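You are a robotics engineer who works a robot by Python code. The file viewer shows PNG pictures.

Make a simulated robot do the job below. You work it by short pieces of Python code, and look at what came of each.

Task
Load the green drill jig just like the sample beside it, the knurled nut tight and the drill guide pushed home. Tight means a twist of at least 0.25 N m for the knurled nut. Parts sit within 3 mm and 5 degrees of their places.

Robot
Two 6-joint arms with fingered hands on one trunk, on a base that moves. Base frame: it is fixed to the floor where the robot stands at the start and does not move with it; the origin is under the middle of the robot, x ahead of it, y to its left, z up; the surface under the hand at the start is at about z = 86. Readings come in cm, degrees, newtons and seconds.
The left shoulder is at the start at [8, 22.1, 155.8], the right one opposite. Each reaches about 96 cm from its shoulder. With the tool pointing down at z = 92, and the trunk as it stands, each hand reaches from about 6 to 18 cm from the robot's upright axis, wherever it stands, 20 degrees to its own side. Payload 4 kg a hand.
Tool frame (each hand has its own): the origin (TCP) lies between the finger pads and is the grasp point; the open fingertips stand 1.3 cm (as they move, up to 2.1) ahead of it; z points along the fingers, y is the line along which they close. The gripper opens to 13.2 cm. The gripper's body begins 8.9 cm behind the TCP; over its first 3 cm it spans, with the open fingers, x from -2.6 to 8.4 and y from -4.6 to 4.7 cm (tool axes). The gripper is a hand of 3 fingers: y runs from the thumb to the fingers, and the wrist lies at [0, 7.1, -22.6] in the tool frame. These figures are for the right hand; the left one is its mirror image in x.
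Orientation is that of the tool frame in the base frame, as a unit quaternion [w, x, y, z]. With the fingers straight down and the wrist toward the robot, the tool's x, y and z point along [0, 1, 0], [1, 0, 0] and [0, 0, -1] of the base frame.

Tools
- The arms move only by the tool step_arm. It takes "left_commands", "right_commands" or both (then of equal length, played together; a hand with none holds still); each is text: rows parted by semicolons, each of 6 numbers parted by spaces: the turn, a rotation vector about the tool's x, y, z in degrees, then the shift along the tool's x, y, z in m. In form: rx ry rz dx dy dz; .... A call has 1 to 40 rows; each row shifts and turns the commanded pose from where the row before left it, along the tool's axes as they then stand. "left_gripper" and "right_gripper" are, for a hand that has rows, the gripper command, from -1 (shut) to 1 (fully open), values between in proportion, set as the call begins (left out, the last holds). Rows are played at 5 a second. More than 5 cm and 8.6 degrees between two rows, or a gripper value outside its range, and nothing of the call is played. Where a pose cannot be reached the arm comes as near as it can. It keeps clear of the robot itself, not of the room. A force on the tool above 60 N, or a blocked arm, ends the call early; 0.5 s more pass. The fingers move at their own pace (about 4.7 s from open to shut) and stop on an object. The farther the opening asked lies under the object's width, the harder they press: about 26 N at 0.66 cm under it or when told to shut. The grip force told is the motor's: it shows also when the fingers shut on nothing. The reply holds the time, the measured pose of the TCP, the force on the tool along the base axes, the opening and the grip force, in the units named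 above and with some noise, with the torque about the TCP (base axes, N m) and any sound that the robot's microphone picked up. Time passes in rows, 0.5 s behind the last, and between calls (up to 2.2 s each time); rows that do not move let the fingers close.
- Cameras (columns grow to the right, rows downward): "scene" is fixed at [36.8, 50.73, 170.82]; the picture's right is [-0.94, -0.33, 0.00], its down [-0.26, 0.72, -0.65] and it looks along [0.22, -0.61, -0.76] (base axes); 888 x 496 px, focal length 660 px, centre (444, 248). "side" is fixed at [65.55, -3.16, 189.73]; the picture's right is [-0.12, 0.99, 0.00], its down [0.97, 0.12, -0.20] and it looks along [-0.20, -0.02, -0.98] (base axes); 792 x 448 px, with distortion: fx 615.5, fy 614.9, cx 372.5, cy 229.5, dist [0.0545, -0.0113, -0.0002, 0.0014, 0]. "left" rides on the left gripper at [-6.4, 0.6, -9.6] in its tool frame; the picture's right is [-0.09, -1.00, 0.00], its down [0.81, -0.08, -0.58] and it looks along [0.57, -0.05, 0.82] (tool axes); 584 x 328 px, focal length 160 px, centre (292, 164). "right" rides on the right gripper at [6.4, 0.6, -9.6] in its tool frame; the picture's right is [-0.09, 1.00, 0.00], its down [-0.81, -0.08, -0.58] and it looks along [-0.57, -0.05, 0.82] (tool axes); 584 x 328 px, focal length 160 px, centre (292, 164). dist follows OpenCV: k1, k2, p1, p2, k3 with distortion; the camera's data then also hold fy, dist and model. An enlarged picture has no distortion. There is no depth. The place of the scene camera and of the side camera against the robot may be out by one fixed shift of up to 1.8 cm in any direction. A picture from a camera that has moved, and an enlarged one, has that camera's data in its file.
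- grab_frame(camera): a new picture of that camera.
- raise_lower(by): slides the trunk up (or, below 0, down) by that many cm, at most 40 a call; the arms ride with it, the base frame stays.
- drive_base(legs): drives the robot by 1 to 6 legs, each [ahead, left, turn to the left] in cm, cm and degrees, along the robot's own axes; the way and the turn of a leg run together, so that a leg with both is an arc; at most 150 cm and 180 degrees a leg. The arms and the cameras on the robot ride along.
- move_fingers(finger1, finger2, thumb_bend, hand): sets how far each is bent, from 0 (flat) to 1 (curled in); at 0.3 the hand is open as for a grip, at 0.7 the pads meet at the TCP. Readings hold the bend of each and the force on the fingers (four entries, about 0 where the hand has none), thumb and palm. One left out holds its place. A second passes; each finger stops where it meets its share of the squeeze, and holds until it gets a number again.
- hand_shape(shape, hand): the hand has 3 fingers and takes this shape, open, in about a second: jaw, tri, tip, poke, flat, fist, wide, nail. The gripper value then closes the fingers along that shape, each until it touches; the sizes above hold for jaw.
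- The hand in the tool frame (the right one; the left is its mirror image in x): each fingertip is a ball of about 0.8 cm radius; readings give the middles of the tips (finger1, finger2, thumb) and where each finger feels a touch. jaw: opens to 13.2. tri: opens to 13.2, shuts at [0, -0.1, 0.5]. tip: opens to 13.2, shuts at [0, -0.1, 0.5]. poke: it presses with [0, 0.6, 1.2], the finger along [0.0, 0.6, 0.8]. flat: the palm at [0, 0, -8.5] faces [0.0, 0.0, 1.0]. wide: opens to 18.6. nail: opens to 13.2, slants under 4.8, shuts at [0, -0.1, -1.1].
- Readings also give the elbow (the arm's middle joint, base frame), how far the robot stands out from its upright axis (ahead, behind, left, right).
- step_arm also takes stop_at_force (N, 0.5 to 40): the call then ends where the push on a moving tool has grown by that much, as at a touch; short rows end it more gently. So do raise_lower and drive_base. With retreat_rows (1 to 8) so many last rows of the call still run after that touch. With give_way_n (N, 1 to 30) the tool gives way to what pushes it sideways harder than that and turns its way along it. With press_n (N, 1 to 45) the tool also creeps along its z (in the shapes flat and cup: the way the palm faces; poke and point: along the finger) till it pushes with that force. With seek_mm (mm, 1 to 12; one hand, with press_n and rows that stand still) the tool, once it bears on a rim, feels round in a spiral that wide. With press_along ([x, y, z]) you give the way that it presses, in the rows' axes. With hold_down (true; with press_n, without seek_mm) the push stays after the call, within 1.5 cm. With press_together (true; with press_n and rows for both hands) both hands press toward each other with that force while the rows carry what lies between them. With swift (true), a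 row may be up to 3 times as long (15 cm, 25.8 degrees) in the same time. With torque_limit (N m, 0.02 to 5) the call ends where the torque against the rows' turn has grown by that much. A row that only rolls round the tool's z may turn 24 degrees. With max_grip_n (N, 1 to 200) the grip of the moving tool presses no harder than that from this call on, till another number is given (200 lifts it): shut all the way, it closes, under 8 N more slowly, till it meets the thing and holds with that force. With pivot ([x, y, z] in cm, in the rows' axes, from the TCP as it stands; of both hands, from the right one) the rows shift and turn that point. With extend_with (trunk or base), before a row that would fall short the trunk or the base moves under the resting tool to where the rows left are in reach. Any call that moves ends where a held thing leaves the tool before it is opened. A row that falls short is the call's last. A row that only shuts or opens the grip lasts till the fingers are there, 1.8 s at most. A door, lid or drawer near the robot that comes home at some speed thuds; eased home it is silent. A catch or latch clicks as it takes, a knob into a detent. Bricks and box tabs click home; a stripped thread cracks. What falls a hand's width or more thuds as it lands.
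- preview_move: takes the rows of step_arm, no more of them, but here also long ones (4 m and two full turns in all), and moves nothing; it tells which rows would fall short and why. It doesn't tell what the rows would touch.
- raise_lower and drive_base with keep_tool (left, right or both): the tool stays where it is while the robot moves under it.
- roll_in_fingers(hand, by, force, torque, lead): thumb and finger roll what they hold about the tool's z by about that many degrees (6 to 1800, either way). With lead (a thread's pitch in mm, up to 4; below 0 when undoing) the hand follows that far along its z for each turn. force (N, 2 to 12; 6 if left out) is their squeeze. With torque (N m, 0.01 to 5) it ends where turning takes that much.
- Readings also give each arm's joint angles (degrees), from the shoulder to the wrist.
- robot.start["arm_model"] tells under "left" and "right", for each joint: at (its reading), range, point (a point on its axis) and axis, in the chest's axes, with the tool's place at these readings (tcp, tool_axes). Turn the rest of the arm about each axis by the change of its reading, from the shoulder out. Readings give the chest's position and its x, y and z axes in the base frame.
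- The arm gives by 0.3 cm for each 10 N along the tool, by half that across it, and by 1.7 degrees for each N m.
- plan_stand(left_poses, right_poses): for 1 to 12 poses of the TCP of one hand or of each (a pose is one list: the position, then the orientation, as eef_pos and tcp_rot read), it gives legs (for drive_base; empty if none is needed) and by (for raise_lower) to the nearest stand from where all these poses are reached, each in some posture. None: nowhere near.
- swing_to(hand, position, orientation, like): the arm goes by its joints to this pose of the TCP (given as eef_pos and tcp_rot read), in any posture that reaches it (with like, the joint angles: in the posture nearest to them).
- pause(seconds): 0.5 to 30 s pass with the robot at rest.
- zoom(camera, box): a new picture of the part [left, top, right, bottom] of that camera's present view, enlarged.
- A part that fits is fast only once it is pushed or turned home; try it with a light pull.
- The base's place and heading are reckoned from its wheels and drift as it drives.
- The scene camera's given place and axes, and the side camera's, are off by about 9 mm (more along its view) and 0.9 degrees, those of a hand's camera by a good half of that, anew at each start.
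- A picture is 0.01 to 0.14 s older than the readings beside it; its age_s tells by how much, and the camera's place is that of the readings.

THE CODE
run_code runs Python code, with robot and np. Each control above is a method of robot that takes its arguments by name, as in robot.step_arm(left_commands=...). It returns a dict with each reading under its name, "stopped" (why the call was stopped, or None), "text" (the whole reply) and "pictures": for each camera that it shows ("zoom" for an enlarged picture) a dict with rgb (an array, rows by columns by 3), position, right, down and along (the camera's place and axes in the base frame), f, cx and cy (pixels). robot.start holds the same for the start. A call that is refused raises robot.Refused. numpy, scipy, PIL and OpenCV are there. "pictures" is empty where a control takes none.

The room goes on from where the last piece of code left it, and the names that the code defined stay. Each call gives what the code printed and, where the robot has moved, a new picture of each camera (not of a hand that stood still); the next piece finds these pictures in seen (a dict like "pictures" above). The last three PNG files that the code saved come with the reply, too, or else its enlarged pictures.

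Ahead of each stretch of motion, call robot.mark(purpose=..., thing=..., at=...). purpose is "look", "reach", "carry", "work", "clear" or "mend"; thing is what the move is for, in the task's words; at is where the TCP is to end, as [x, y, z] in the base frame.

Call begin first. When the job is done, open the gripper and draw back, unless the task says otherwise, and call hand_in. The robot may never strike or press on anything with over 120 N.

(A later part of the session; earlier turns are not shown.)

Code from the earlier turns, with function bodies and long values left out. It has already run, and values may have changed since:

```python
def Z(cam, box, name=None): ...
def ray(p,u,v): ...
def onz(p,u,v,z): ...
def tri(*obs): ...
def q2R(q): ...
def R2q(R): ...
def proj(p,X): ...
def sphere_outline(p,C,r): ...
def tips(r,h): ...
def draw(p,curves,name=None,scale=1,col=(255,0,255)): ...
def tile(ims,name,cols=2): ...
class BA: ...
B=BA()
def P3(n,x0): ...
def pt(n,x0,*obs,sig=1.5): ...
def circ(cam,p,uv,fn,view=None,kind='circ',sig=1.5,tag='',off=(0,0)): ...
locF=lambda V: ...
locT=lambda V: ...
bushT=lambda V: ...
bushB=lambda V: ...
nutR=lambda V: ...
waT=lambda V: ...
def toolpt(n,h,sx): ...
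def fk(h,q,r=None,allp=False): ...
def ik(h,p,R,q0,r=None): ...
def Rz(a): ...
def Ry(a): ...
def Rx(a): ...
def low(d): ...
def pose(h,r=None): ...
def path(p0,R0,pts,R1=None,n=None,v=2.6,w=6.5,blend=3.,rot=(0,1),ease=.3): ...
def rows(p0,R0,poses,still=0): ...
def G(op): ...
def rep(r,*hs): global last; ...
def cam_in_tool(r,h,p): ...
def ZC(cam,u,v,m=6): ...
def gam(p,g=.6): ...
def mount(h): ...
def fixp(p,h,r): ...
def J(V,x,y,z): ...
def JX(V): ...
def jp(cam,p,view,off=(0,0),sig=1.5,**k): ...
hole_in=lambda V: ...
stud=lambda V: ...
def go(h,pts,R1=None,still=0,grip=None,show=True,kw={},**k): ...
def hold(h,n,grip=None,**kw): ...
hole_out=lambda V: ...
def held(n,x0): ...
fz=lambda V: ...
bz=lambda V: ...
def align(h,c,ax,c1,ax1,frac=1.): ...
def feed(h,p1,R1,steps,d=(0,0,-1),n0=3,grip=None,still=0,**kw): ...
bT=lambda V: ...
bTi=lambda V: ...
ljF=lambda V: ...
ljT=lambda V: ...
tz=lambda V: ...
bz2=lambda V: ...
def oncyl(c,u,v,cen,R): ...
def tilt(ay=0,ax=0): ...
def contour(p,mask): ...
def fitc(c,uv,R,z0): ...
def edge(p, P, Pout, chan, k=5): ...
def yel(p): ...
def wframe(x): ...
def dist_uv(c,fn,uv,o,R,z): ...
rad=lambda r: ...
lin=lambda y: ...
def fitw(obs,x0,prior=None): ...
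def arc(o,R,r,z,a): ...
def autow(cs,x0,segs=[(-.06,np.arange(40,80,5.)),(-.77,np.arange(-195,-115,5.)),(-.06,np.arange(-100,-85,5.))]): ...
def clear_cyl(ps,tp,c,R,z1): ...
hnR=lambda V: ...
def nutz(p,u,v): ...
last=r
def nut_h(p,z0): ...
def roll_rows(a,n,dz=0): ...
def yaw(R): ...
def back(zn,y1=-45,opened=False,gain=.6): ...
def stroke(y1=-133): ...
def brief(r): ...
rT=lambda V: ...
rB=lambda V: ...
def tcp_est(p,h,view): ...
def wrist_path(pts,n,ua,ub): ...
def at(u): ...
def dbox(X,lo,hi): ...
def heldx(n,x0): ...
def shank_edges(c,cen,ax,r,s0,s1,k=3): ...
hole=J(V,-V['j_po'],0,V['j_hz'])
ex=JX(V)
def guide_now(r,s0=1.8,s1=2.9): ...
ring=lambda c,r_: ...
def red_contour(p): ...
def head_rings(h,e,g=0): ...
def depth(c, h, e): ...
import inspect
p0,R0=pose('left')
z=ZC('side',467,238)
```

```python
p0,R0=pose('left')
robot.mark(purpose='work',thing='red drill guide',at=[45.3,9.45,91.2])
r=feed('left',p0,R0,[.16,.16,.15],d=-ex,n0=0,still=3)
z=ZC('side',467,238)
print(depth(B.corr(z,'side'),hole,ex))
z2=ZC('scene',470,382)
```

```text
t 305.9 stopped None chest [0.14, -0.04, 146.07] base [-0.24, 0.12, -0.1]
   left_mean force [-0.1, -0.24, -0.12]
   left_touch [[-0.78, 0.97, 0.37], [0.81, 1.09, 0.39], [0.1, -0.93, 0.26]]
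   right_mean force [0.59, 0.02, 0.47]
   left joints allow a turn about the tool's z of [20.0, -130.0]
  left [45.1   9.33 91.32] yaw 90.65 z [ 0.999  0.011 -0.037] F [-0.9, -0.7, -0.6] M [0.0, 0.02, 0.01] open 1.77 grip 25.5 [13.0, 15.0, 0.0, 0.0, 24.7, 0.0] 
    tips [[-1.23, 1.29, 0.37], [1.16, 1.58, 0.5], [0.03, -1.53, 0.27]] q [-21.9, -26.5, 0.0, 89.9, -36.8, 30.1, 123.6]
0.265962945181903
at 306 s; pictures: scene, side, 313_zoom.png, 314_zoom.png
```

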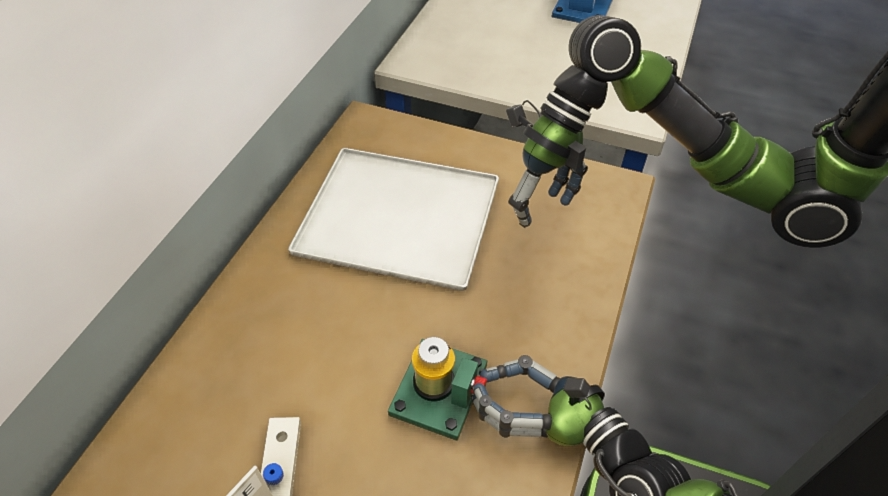

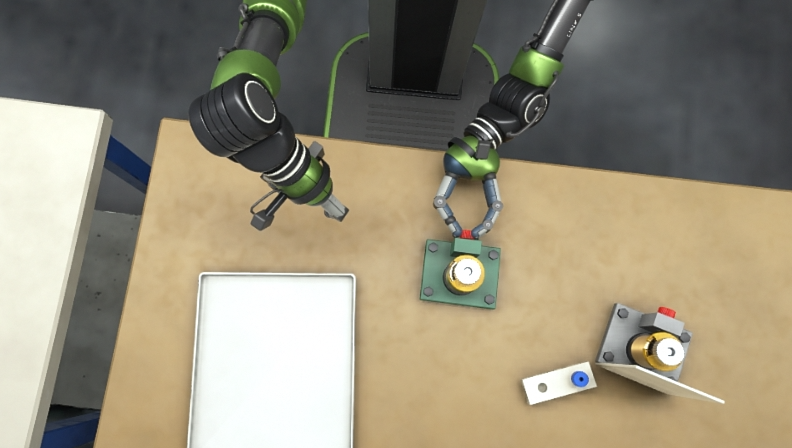

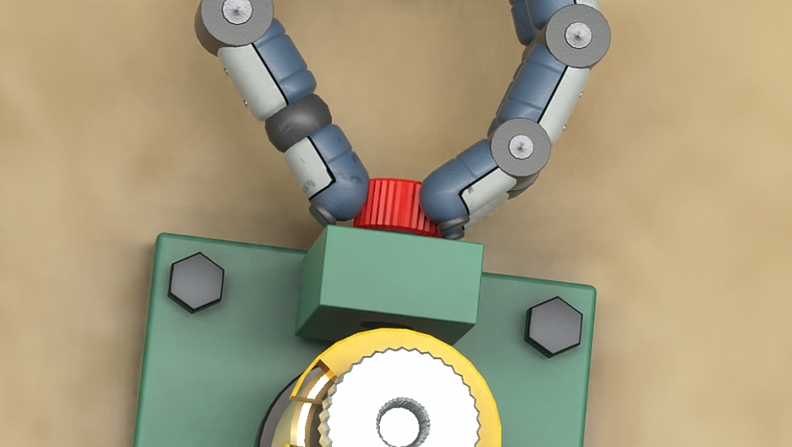

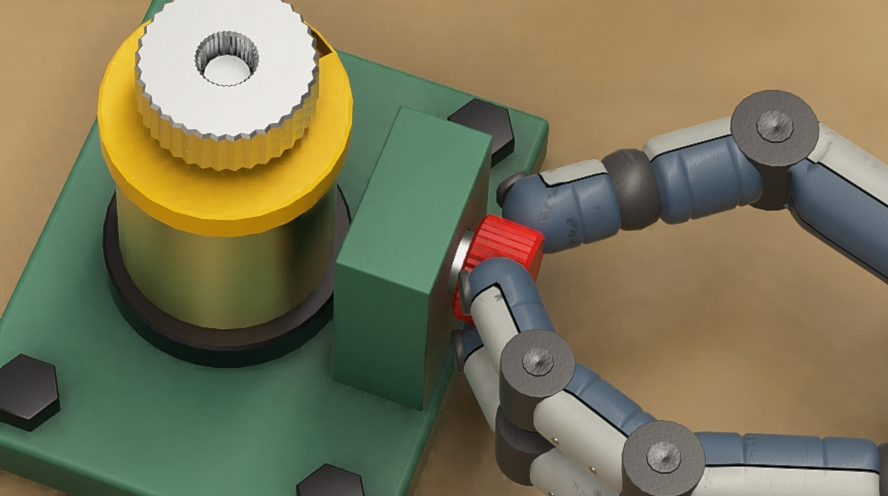

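```python
p0,R0=pose('left')
robot.mark(purpose='work',thing='red drill guide',at=[45.45,9.4,91.22])
r=feed('left',p0,R0,[.2,.15,.1],d=ex,n0=0,still=1)
z=ZC('side',467,238)
print(depth(B.corr(z,'side'),hole,ex))
z2=ZC('scene',470,382)
p0,R0=pose('left')
```

```text
t 306.8 stopped None chest [0.08, 0.02, 146.08] base [-0.24, 0.12, -0.1]
   left_touch [[-0.81, 1.04, 0.47], [0.73, 1.18, 0.42], [0.11, -0.88, 0.29]]
   left joints allow a turn about the tool's z of [20.0, -130.0]
  left [45.47  9.44 91.27] yaw 90.65 z [ 0.999  0.011 -0.034] F [-1.9, 0.1, 0.0] M [0.01, 0.02, 0.01] open 1.77 grip 26.2 [13.2, 14.9, 0.0, 0.1, 24.9, 0.0] 
    tips [[-1.23, 1.29, 0.37], [1.16, 1.58, 0.5], [0.03, -1.53, 0.27]] q [-21.6, -26.1, 0.0, 89.6, -37.4, 30.2, 124.1]
0.01490457500739284
at 307 s; pictures: scene, side, 317_zoom.png, 318_zoom.png
```

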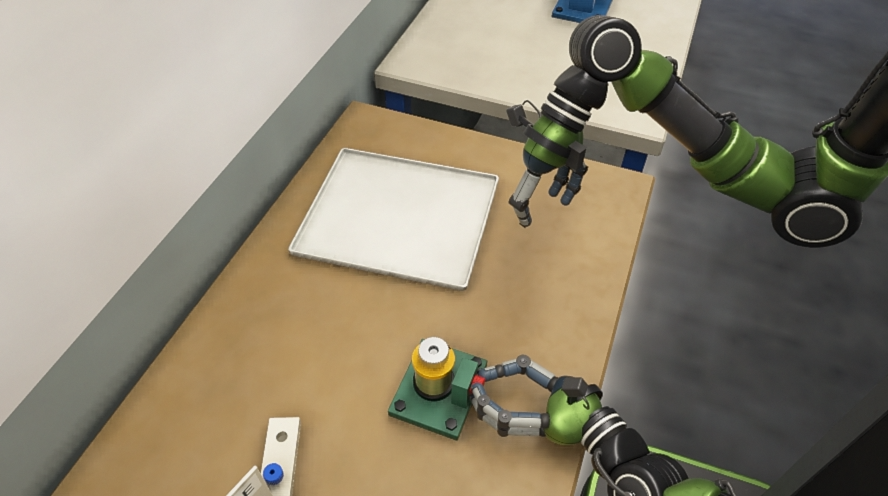

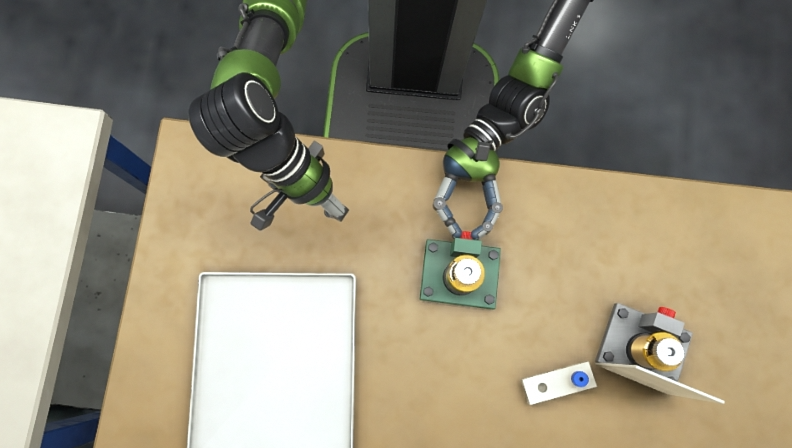

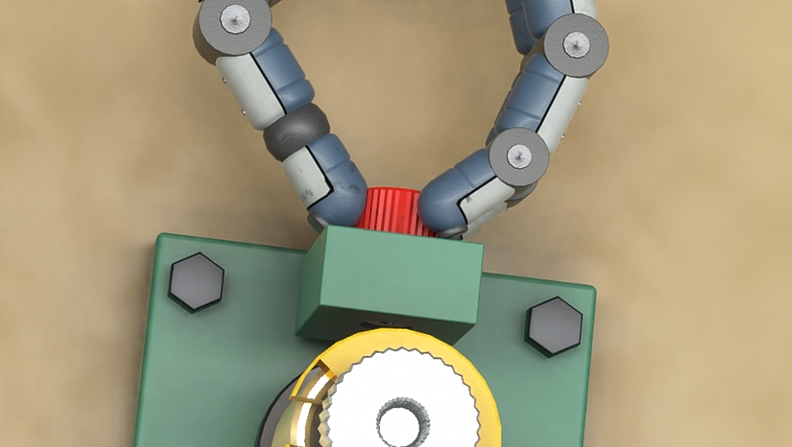

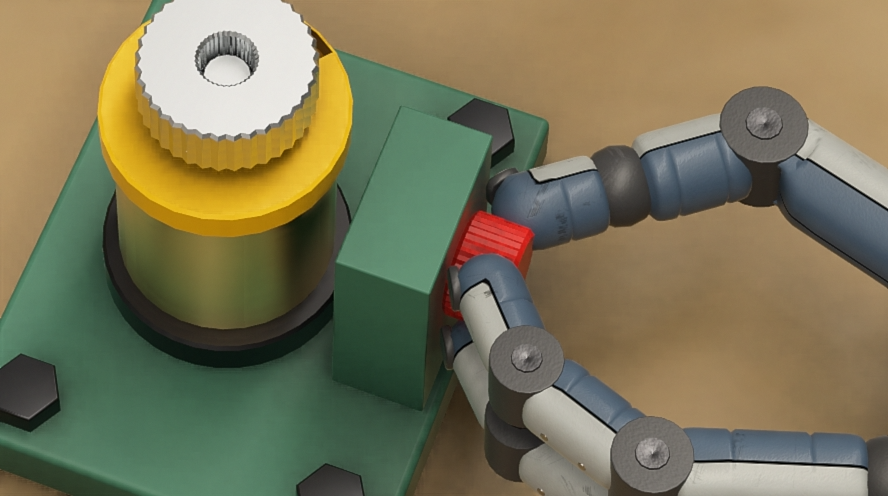

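```python
p0,R0=pose('left')
robot.mark(purpose='clear',thing='red drill guide',at=[float(v) for v in p0])
r=hold('left',2,grip=G(3.2))
z=ZC('side',467,238)
print(depth(B.corr(z,'side'),hole,ex))
z2=ZC('scene',470,382)
p0,R0=pose('left')
for tgt,R1 in [((38.5,12,99),R0),((38.5,12,98),Ry(15)@R0),((38.5,13,97),Rz(-10)@Ry(18)@R0)]:
    ps=path(p0,R0,[p0-ex*4,tgt],R1,blend=1.8,rot=(.25,1),n=9)
    pv=robot.preview_move(left_commands=rows(p0,R0,ps)); print(tgt,pv['text'])
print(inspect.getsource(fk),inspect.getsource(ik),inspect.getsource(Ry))
```

```text
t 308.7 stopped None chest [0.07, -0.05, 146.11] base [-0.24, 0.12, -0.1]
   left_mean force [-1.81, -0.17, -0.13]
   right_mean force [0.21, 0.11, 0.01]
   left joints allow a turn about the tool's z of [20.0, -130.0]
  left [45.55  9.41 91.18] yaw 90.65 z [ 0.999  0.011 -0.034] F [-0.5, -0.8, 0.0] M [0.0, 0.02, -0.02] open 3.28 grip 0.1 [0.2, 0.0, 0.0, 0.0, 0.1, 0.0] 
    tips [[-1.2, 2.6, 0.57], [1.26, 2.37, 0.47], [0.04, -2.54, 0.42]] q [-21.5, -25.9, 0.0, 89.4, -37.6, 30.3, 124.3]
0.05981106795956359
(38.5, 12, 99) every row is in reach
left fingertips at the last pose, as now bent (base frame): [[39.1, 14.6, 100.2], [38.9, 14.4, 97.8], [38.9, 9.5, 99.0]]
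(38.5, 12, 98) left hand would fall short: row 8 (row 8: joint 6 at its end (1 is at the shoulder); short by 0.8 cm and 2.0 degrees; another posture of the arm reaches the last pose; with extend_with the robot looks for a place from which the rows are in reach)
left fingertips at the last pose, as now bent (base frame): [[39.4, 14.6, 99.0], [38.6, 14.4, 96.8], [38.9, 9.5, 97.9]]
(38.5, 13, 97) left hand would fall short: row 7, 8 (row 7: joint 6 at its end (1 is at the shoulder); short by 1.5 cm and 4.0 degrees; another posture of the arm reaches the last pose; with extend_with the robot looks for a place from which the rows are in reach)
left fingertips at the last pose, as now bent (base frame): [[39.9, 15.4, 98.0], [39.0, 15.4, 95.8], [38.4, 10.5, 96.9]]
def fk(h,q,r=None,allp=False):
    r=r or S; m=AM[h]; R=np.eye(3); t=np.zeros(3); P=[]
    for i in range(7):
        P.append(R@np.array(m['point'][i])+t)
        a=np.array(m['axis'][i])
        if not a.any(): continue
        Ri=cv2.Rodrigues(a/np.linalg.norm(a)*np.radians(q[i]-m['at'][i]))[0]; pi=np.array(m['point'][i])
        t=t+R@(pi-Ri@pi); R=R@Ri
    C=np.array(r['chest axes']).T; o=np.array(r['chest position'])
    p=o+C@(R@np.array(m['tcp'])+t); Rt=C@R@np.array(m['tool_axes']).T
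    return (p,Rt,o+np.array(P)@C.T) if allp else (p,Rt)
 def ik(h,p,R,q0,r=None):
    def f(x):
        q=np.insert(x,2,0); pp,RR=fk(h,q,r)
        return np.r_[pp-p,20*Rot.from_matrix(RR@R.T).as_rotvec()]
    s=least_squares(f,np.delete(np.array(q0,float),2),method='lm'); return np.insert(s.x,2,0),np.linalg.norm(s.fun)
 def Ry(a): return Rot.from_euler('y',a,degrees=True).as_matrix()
at 309 s; pictures: scene, left, side, 321_zoom.png, 322_zoom.png
```

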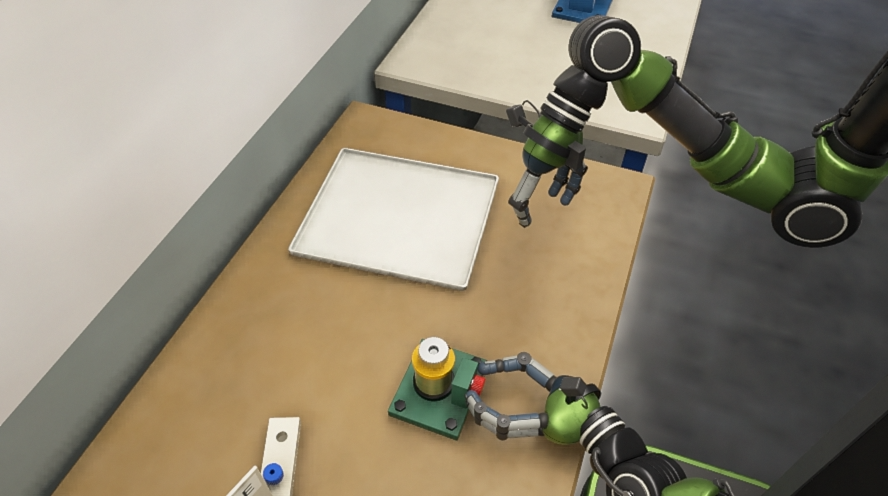

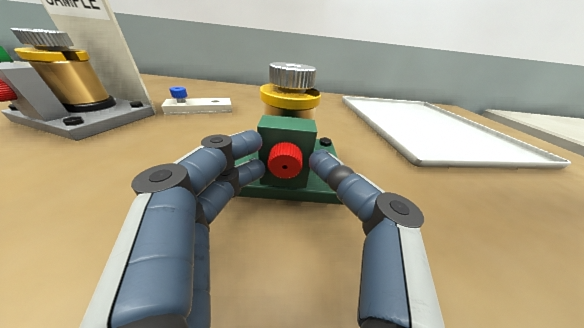

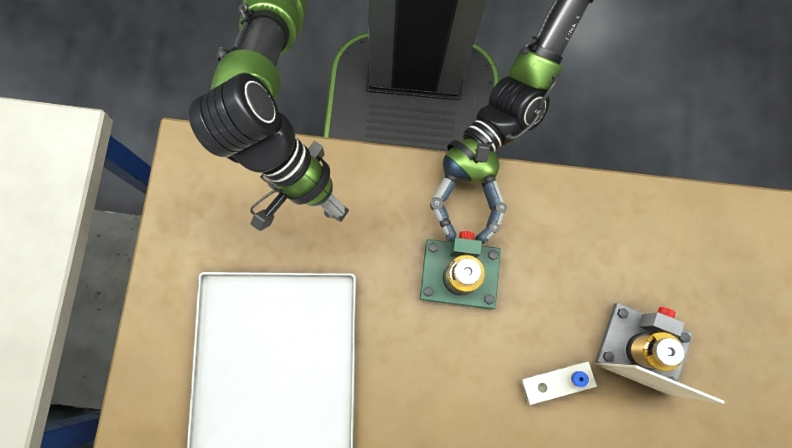

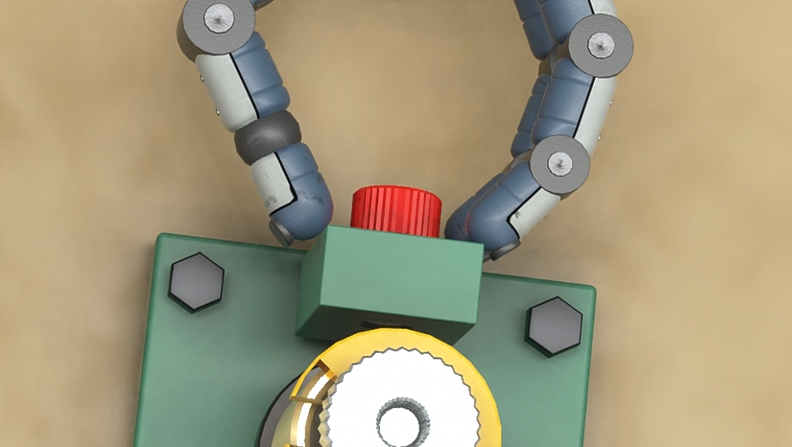

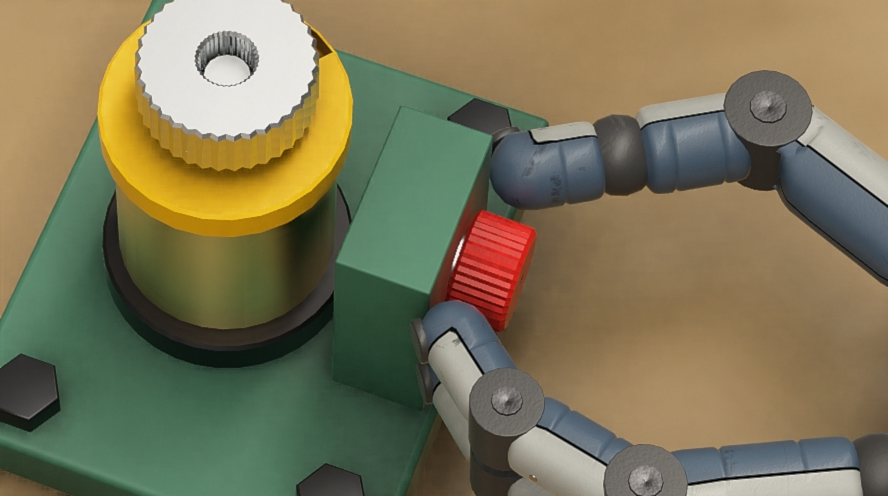

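```python
p0,R0=pose('left'); q=np.array(last['left_joint angles'],float)
for tgt in [(38.5,12,99),(38.5,9.6,97),(38,9.6,96),(39,9.6,99)]:
    ps=path(p0,R0,[p0-ex*4,tgt],R0,blend=1.8,n=7); qq=q.copy(); print(tgt)
    for p,R in ps:
        qq,e=ik('left',p,R,qq,last); print('  ',np.round(p,1),np.round(qq,0),round(e,2))
    print(robot.preview_move(left_commands=rows(p0,R0,ps))['text'])
```

```text
(38.5, 12, 99)
   [45.   9.4 91.2] [-21. -26.   0.  89. -37.  31. 124.] 0.0
   [43.2  9.5 91.2] [-24. -28.   0.  90. -32.  30. 119.] 0.0
   [41.1  9.9 92.4] [-26. -32.   0.  94. -28.  29. 116.] 0.0
   [40.2 10.6 94.6] [-25. -35.   0. 100. -33.  27. 121.] 0.0
   [39.3 11.3 96.9] [-23. -38.   0. 105. -39.  26. 127.] 0.0
   [38.7 11.8 98.5] [-22. -40.   0. 109. -44.  26. 131.] 0.0
   [38.5 12.  99. ] [-21. -41.   0. 110. -45.  26. 133.] 0.0
every row is in reach
left fingertips at the last pose, as now bent (base frame): [[39.1, 14.6, 100.2], [38.9, 14.4, 97.8], [38.9, 9.5, 99.0]]
(38.5, 9.6, 97)
   [45.1  9.4 91.2] [-21. -26.   0.  89. -37.  31. 124.] 0.0
   [43.6  9.5 91.2] [-23. -28.   0.  90. -33.  30. 120.] 0.0
   [41.6  9.5 91.7] [-27. -30.   0.  92. -27.  29. 115.] 0.0
   [40.4  9.5 93.4] [-29. -33.   0.  97. -23.  27. 112.] 0.0
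   [39.4  9.6 95.2] [-32. -36.   0. 102. -20.  24. 109.] 0.0
   [38.7  9.6 96.6] [-34. -38.   0. 105. -16.  22. 106.] 0.0
   [38.5  9.6 97. ] [-34. -38.   0. 106. -14.  21. 104.] 0.0
every row is in reach
left fingertips at the last pose, as now bent (base frame): [[39.1, 12.2, 98.2], [38.9, 12.0, 95.8], [38.9, 7.1, 97.0]]
(38, 9.6, 96)
   [45.1  9.4 91.2] [-21. -26.   0.  89. -37.  31. 124.] 0.0
   [43.7  9.5 91.2] [-23. -28.   0.  90. -33.  30. 121.] 0.0
   [41.7  9.5 91.5] [-26. -30.   0.  92. -27.  29. 115.] 0.0
   [40.3  9.5 92.9] [-29. -33.   0.  96. -22.  27. 111.] 0.0
   [39.1  9.6 94.5] [-32. -36.   0. 100. -17.  25. 106.] 0.0
   [38.3  9.6 95.6] [-35. -37.   0. 103. -11.  23. 101.] 0.0
   [38.   9.6 96. ] [-36. -38.   0. 104.  -9.  23.  99.] 0.0
every row is in reach
left fingertips at the last pose, as now bent (base frame): [[38.6, 12.2, 97.2], [38.4, 12.0, 94.8], [38.4, 7.1, 96.0]]
(39, 9.6, 99)
   [45.   9.4 91.2] [-21. -26.   0.  89. -37.  31. 124.] 0.0
   [43.3  9.5 91.2] [-24. -28.   0.  90. -32.  30. 119.] 0.0
   [41.3  9.5 92.3] [-27. -31.   0.  94. -26.  28. 114.] 0.0
   [40.5  9.5 94.5] [-29. -34.   0. 100. -25.  25. 114.] 0.0
   [39.7  9.6 96.8] [-31. -37.   0. 105. -24.  22. 113.] 0.0
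   [39.2  9.6 98.5] [-32. -38.   0. 109. -22.  20. 112.] 0.0
   [39.   9.6 99. ] [-33. -39.   0. 110. -21.  19. 111.] 0.0
every row is in reach
left fingertips at the last pose, as now bent (base frame): [[39.6, 12.3, 100.2], [39.4, 12.1, 97.8], [39.4, 7.2, 99.0]]
at 309 s; pictures: scene, side
```

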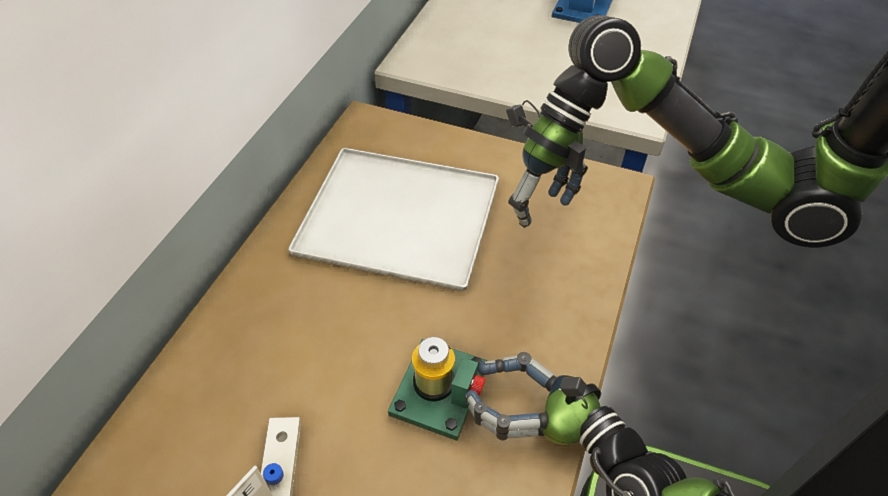

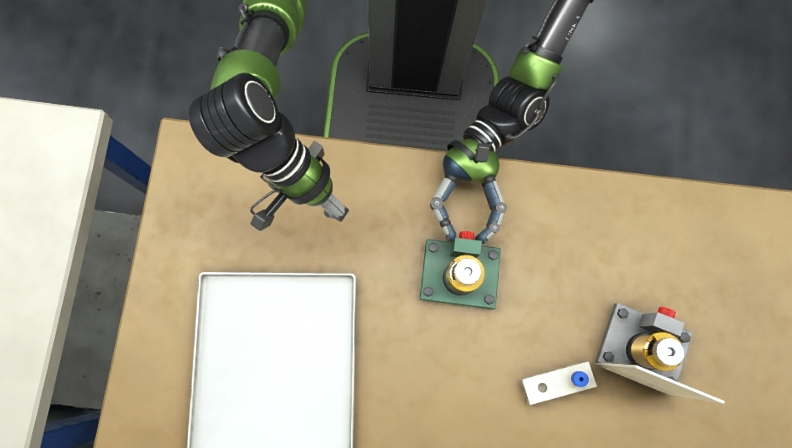

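```python
p0,R0=pose('left'); q=np.array(last['left_joint angles'],float)
tgt=(36.5,13,100)
ps=path(p0,R0,[p0-ex*4.5,tgt],R0,blend=1.8,n=8); qq=q.copy()
for p,R in ps:
    qq,e=ik('left',p,R,qq,last); print('  ',np.round(p,1),np.round(qq,0),round(e,2))
t=robot.preview_move(left_commands=rows(p0,R0,ps))['text']; print(t)
if not t.startswith('every row'):
    tgt=(38.5,12,99); ps=path(p0,R0,[p0-ex*4,tgt],R0,blend=1.8,n=8)
robot.mark(purpose='clear',thing='red drill guide',at=list(tgt))
r=rep(robot.step_arm(left_commands=rows(p0,R0,ps),left_gripper=G(6.5)),'left')
z=ZC('side',465,262)
print('gap',depth(B.corr(z,'side'),hole,ex))
z2=ZC('scene',452,378,5)
z3=ZC('side',655,338)
```

```text
[45.   9.4 91.2] [-21. -26.   0.  89. -37.  31. 124.] 0.0
   [43.4  9.5 91.2] [-24. -28.   0.  90. -33.  30. 120.] 0.0
   [41.   9.8 91.8] [-27. -31.   0.  93. -26.  29. 114.] 0.0
   [39.7 10.6 93.9] [-26. -35.   0.  99. -29.  28. 117.] 0.0
   [38.6 11.4 96. ] [-24. -39.   0. 104. -34.  27. 122.] 0.0
   [37.4 12.3 98.2] [-22. -42.   0. 109. -41.  27. 128.] 0.0
   [36.7 12.8 99.5] [-20. -44.   0. 112. -45.  28. 132.] 0.0
   [ 36.5  13.  100. ] [-19. -45.   0. 113. -47.  28. 134.] 0.0
every row is in reach
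left fingertips at the last pose, as now bent (base frame): [[37.1, 15.6, 101.2], [36.9, 15.4, 98.8], [36.9, 10.5, 100.0]]
t 310.8 stopped None chest [0.22, 0.06, 146.09] base [-0.24, 0.12, -0.1]
   left joints allow a turn about the tool's z of [20.0, -150.0]
  left [36.36 13.04 99.98] yaw 90.57 z [ 1.     0.01  -0.028] F [-0.2, -0.7, 0.6] M [0.02, 0.0, 0.01] open 6.47 grip 0.1 [0.1, 0.0, 0.1, 0.0, 0.1, 0.0] 
    tips [[-1.22, 3.98, 0.57], [1.2, 3.99, 0.52], [0.0, -4.09, 0.42]] q [-21.2, -45.5, 0.0, 113.3, -42.7, 27.6, 130.1]
gap 0.058852017179719385
at 311 s; pictures: scene, left, side, 334_zoom.png, 335_zoom.png, 336_zoom.png
```

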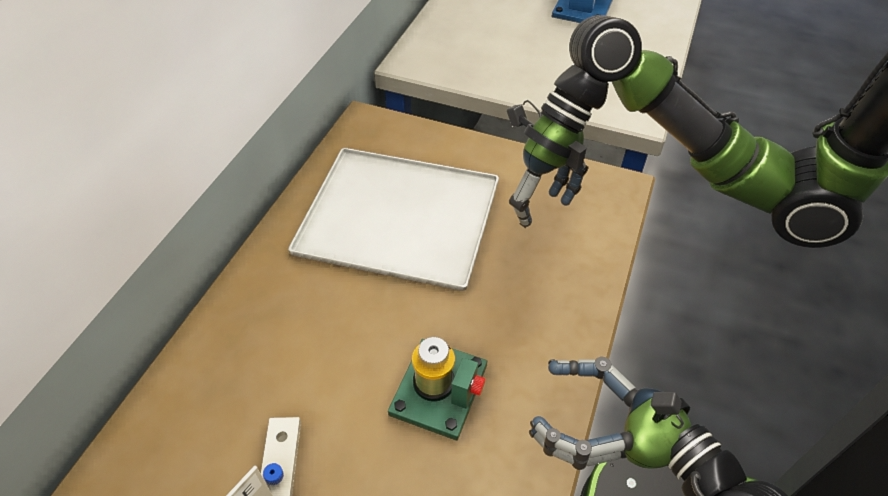

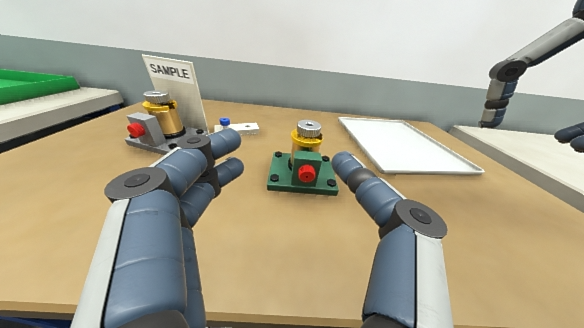

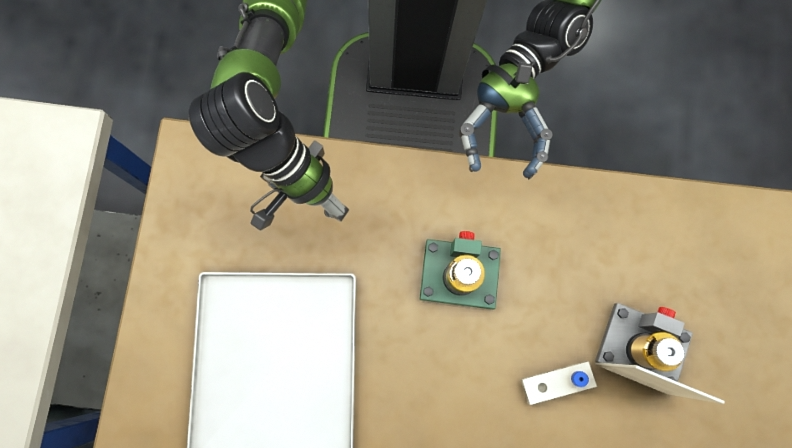

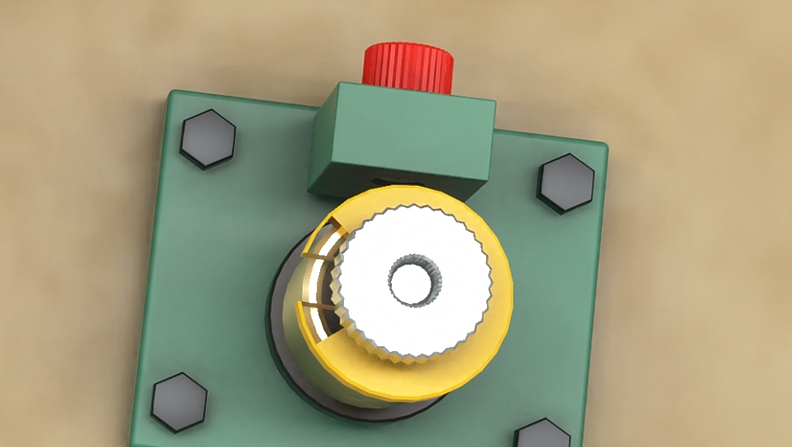

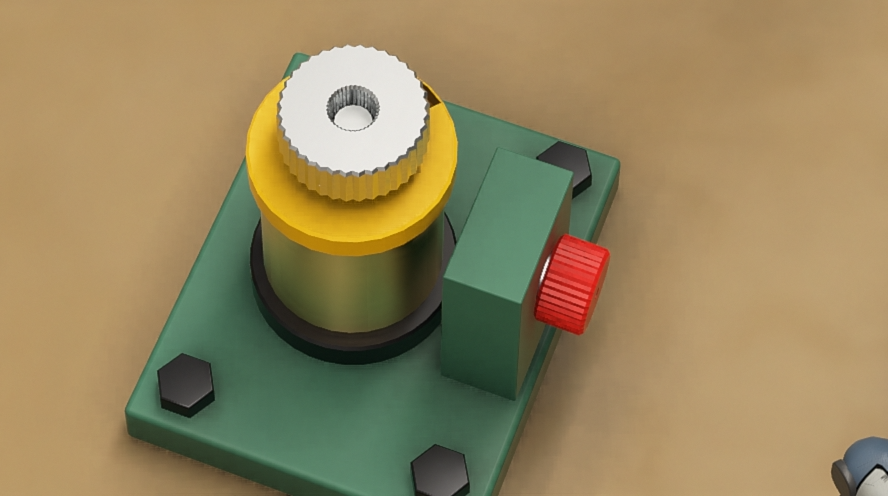

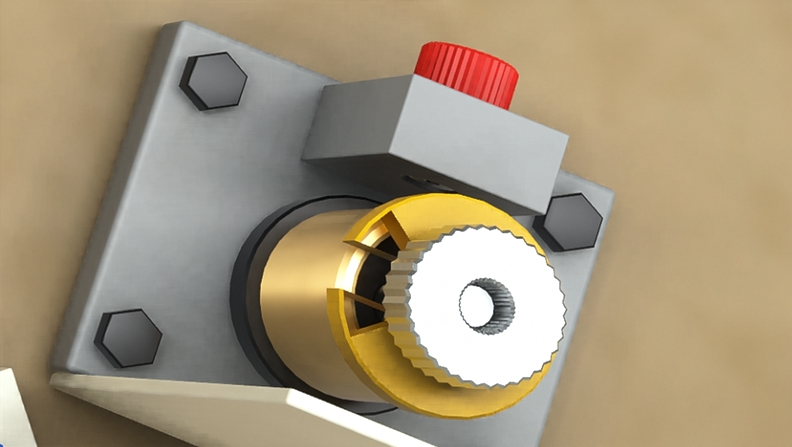

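```python
z=ZC('left',303,156,4)
z=ZC('left',160,120,4)
```

```text
at 311 s; pictures: 338_zoom.png, 339_zoom.png
```

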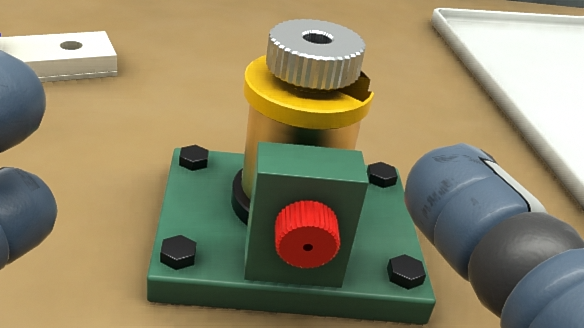

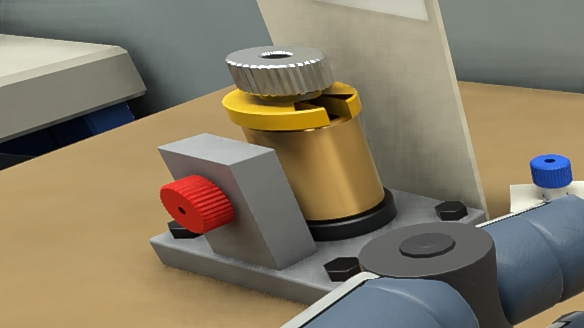

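Request:
hand_in()

```text
Handed in.
```

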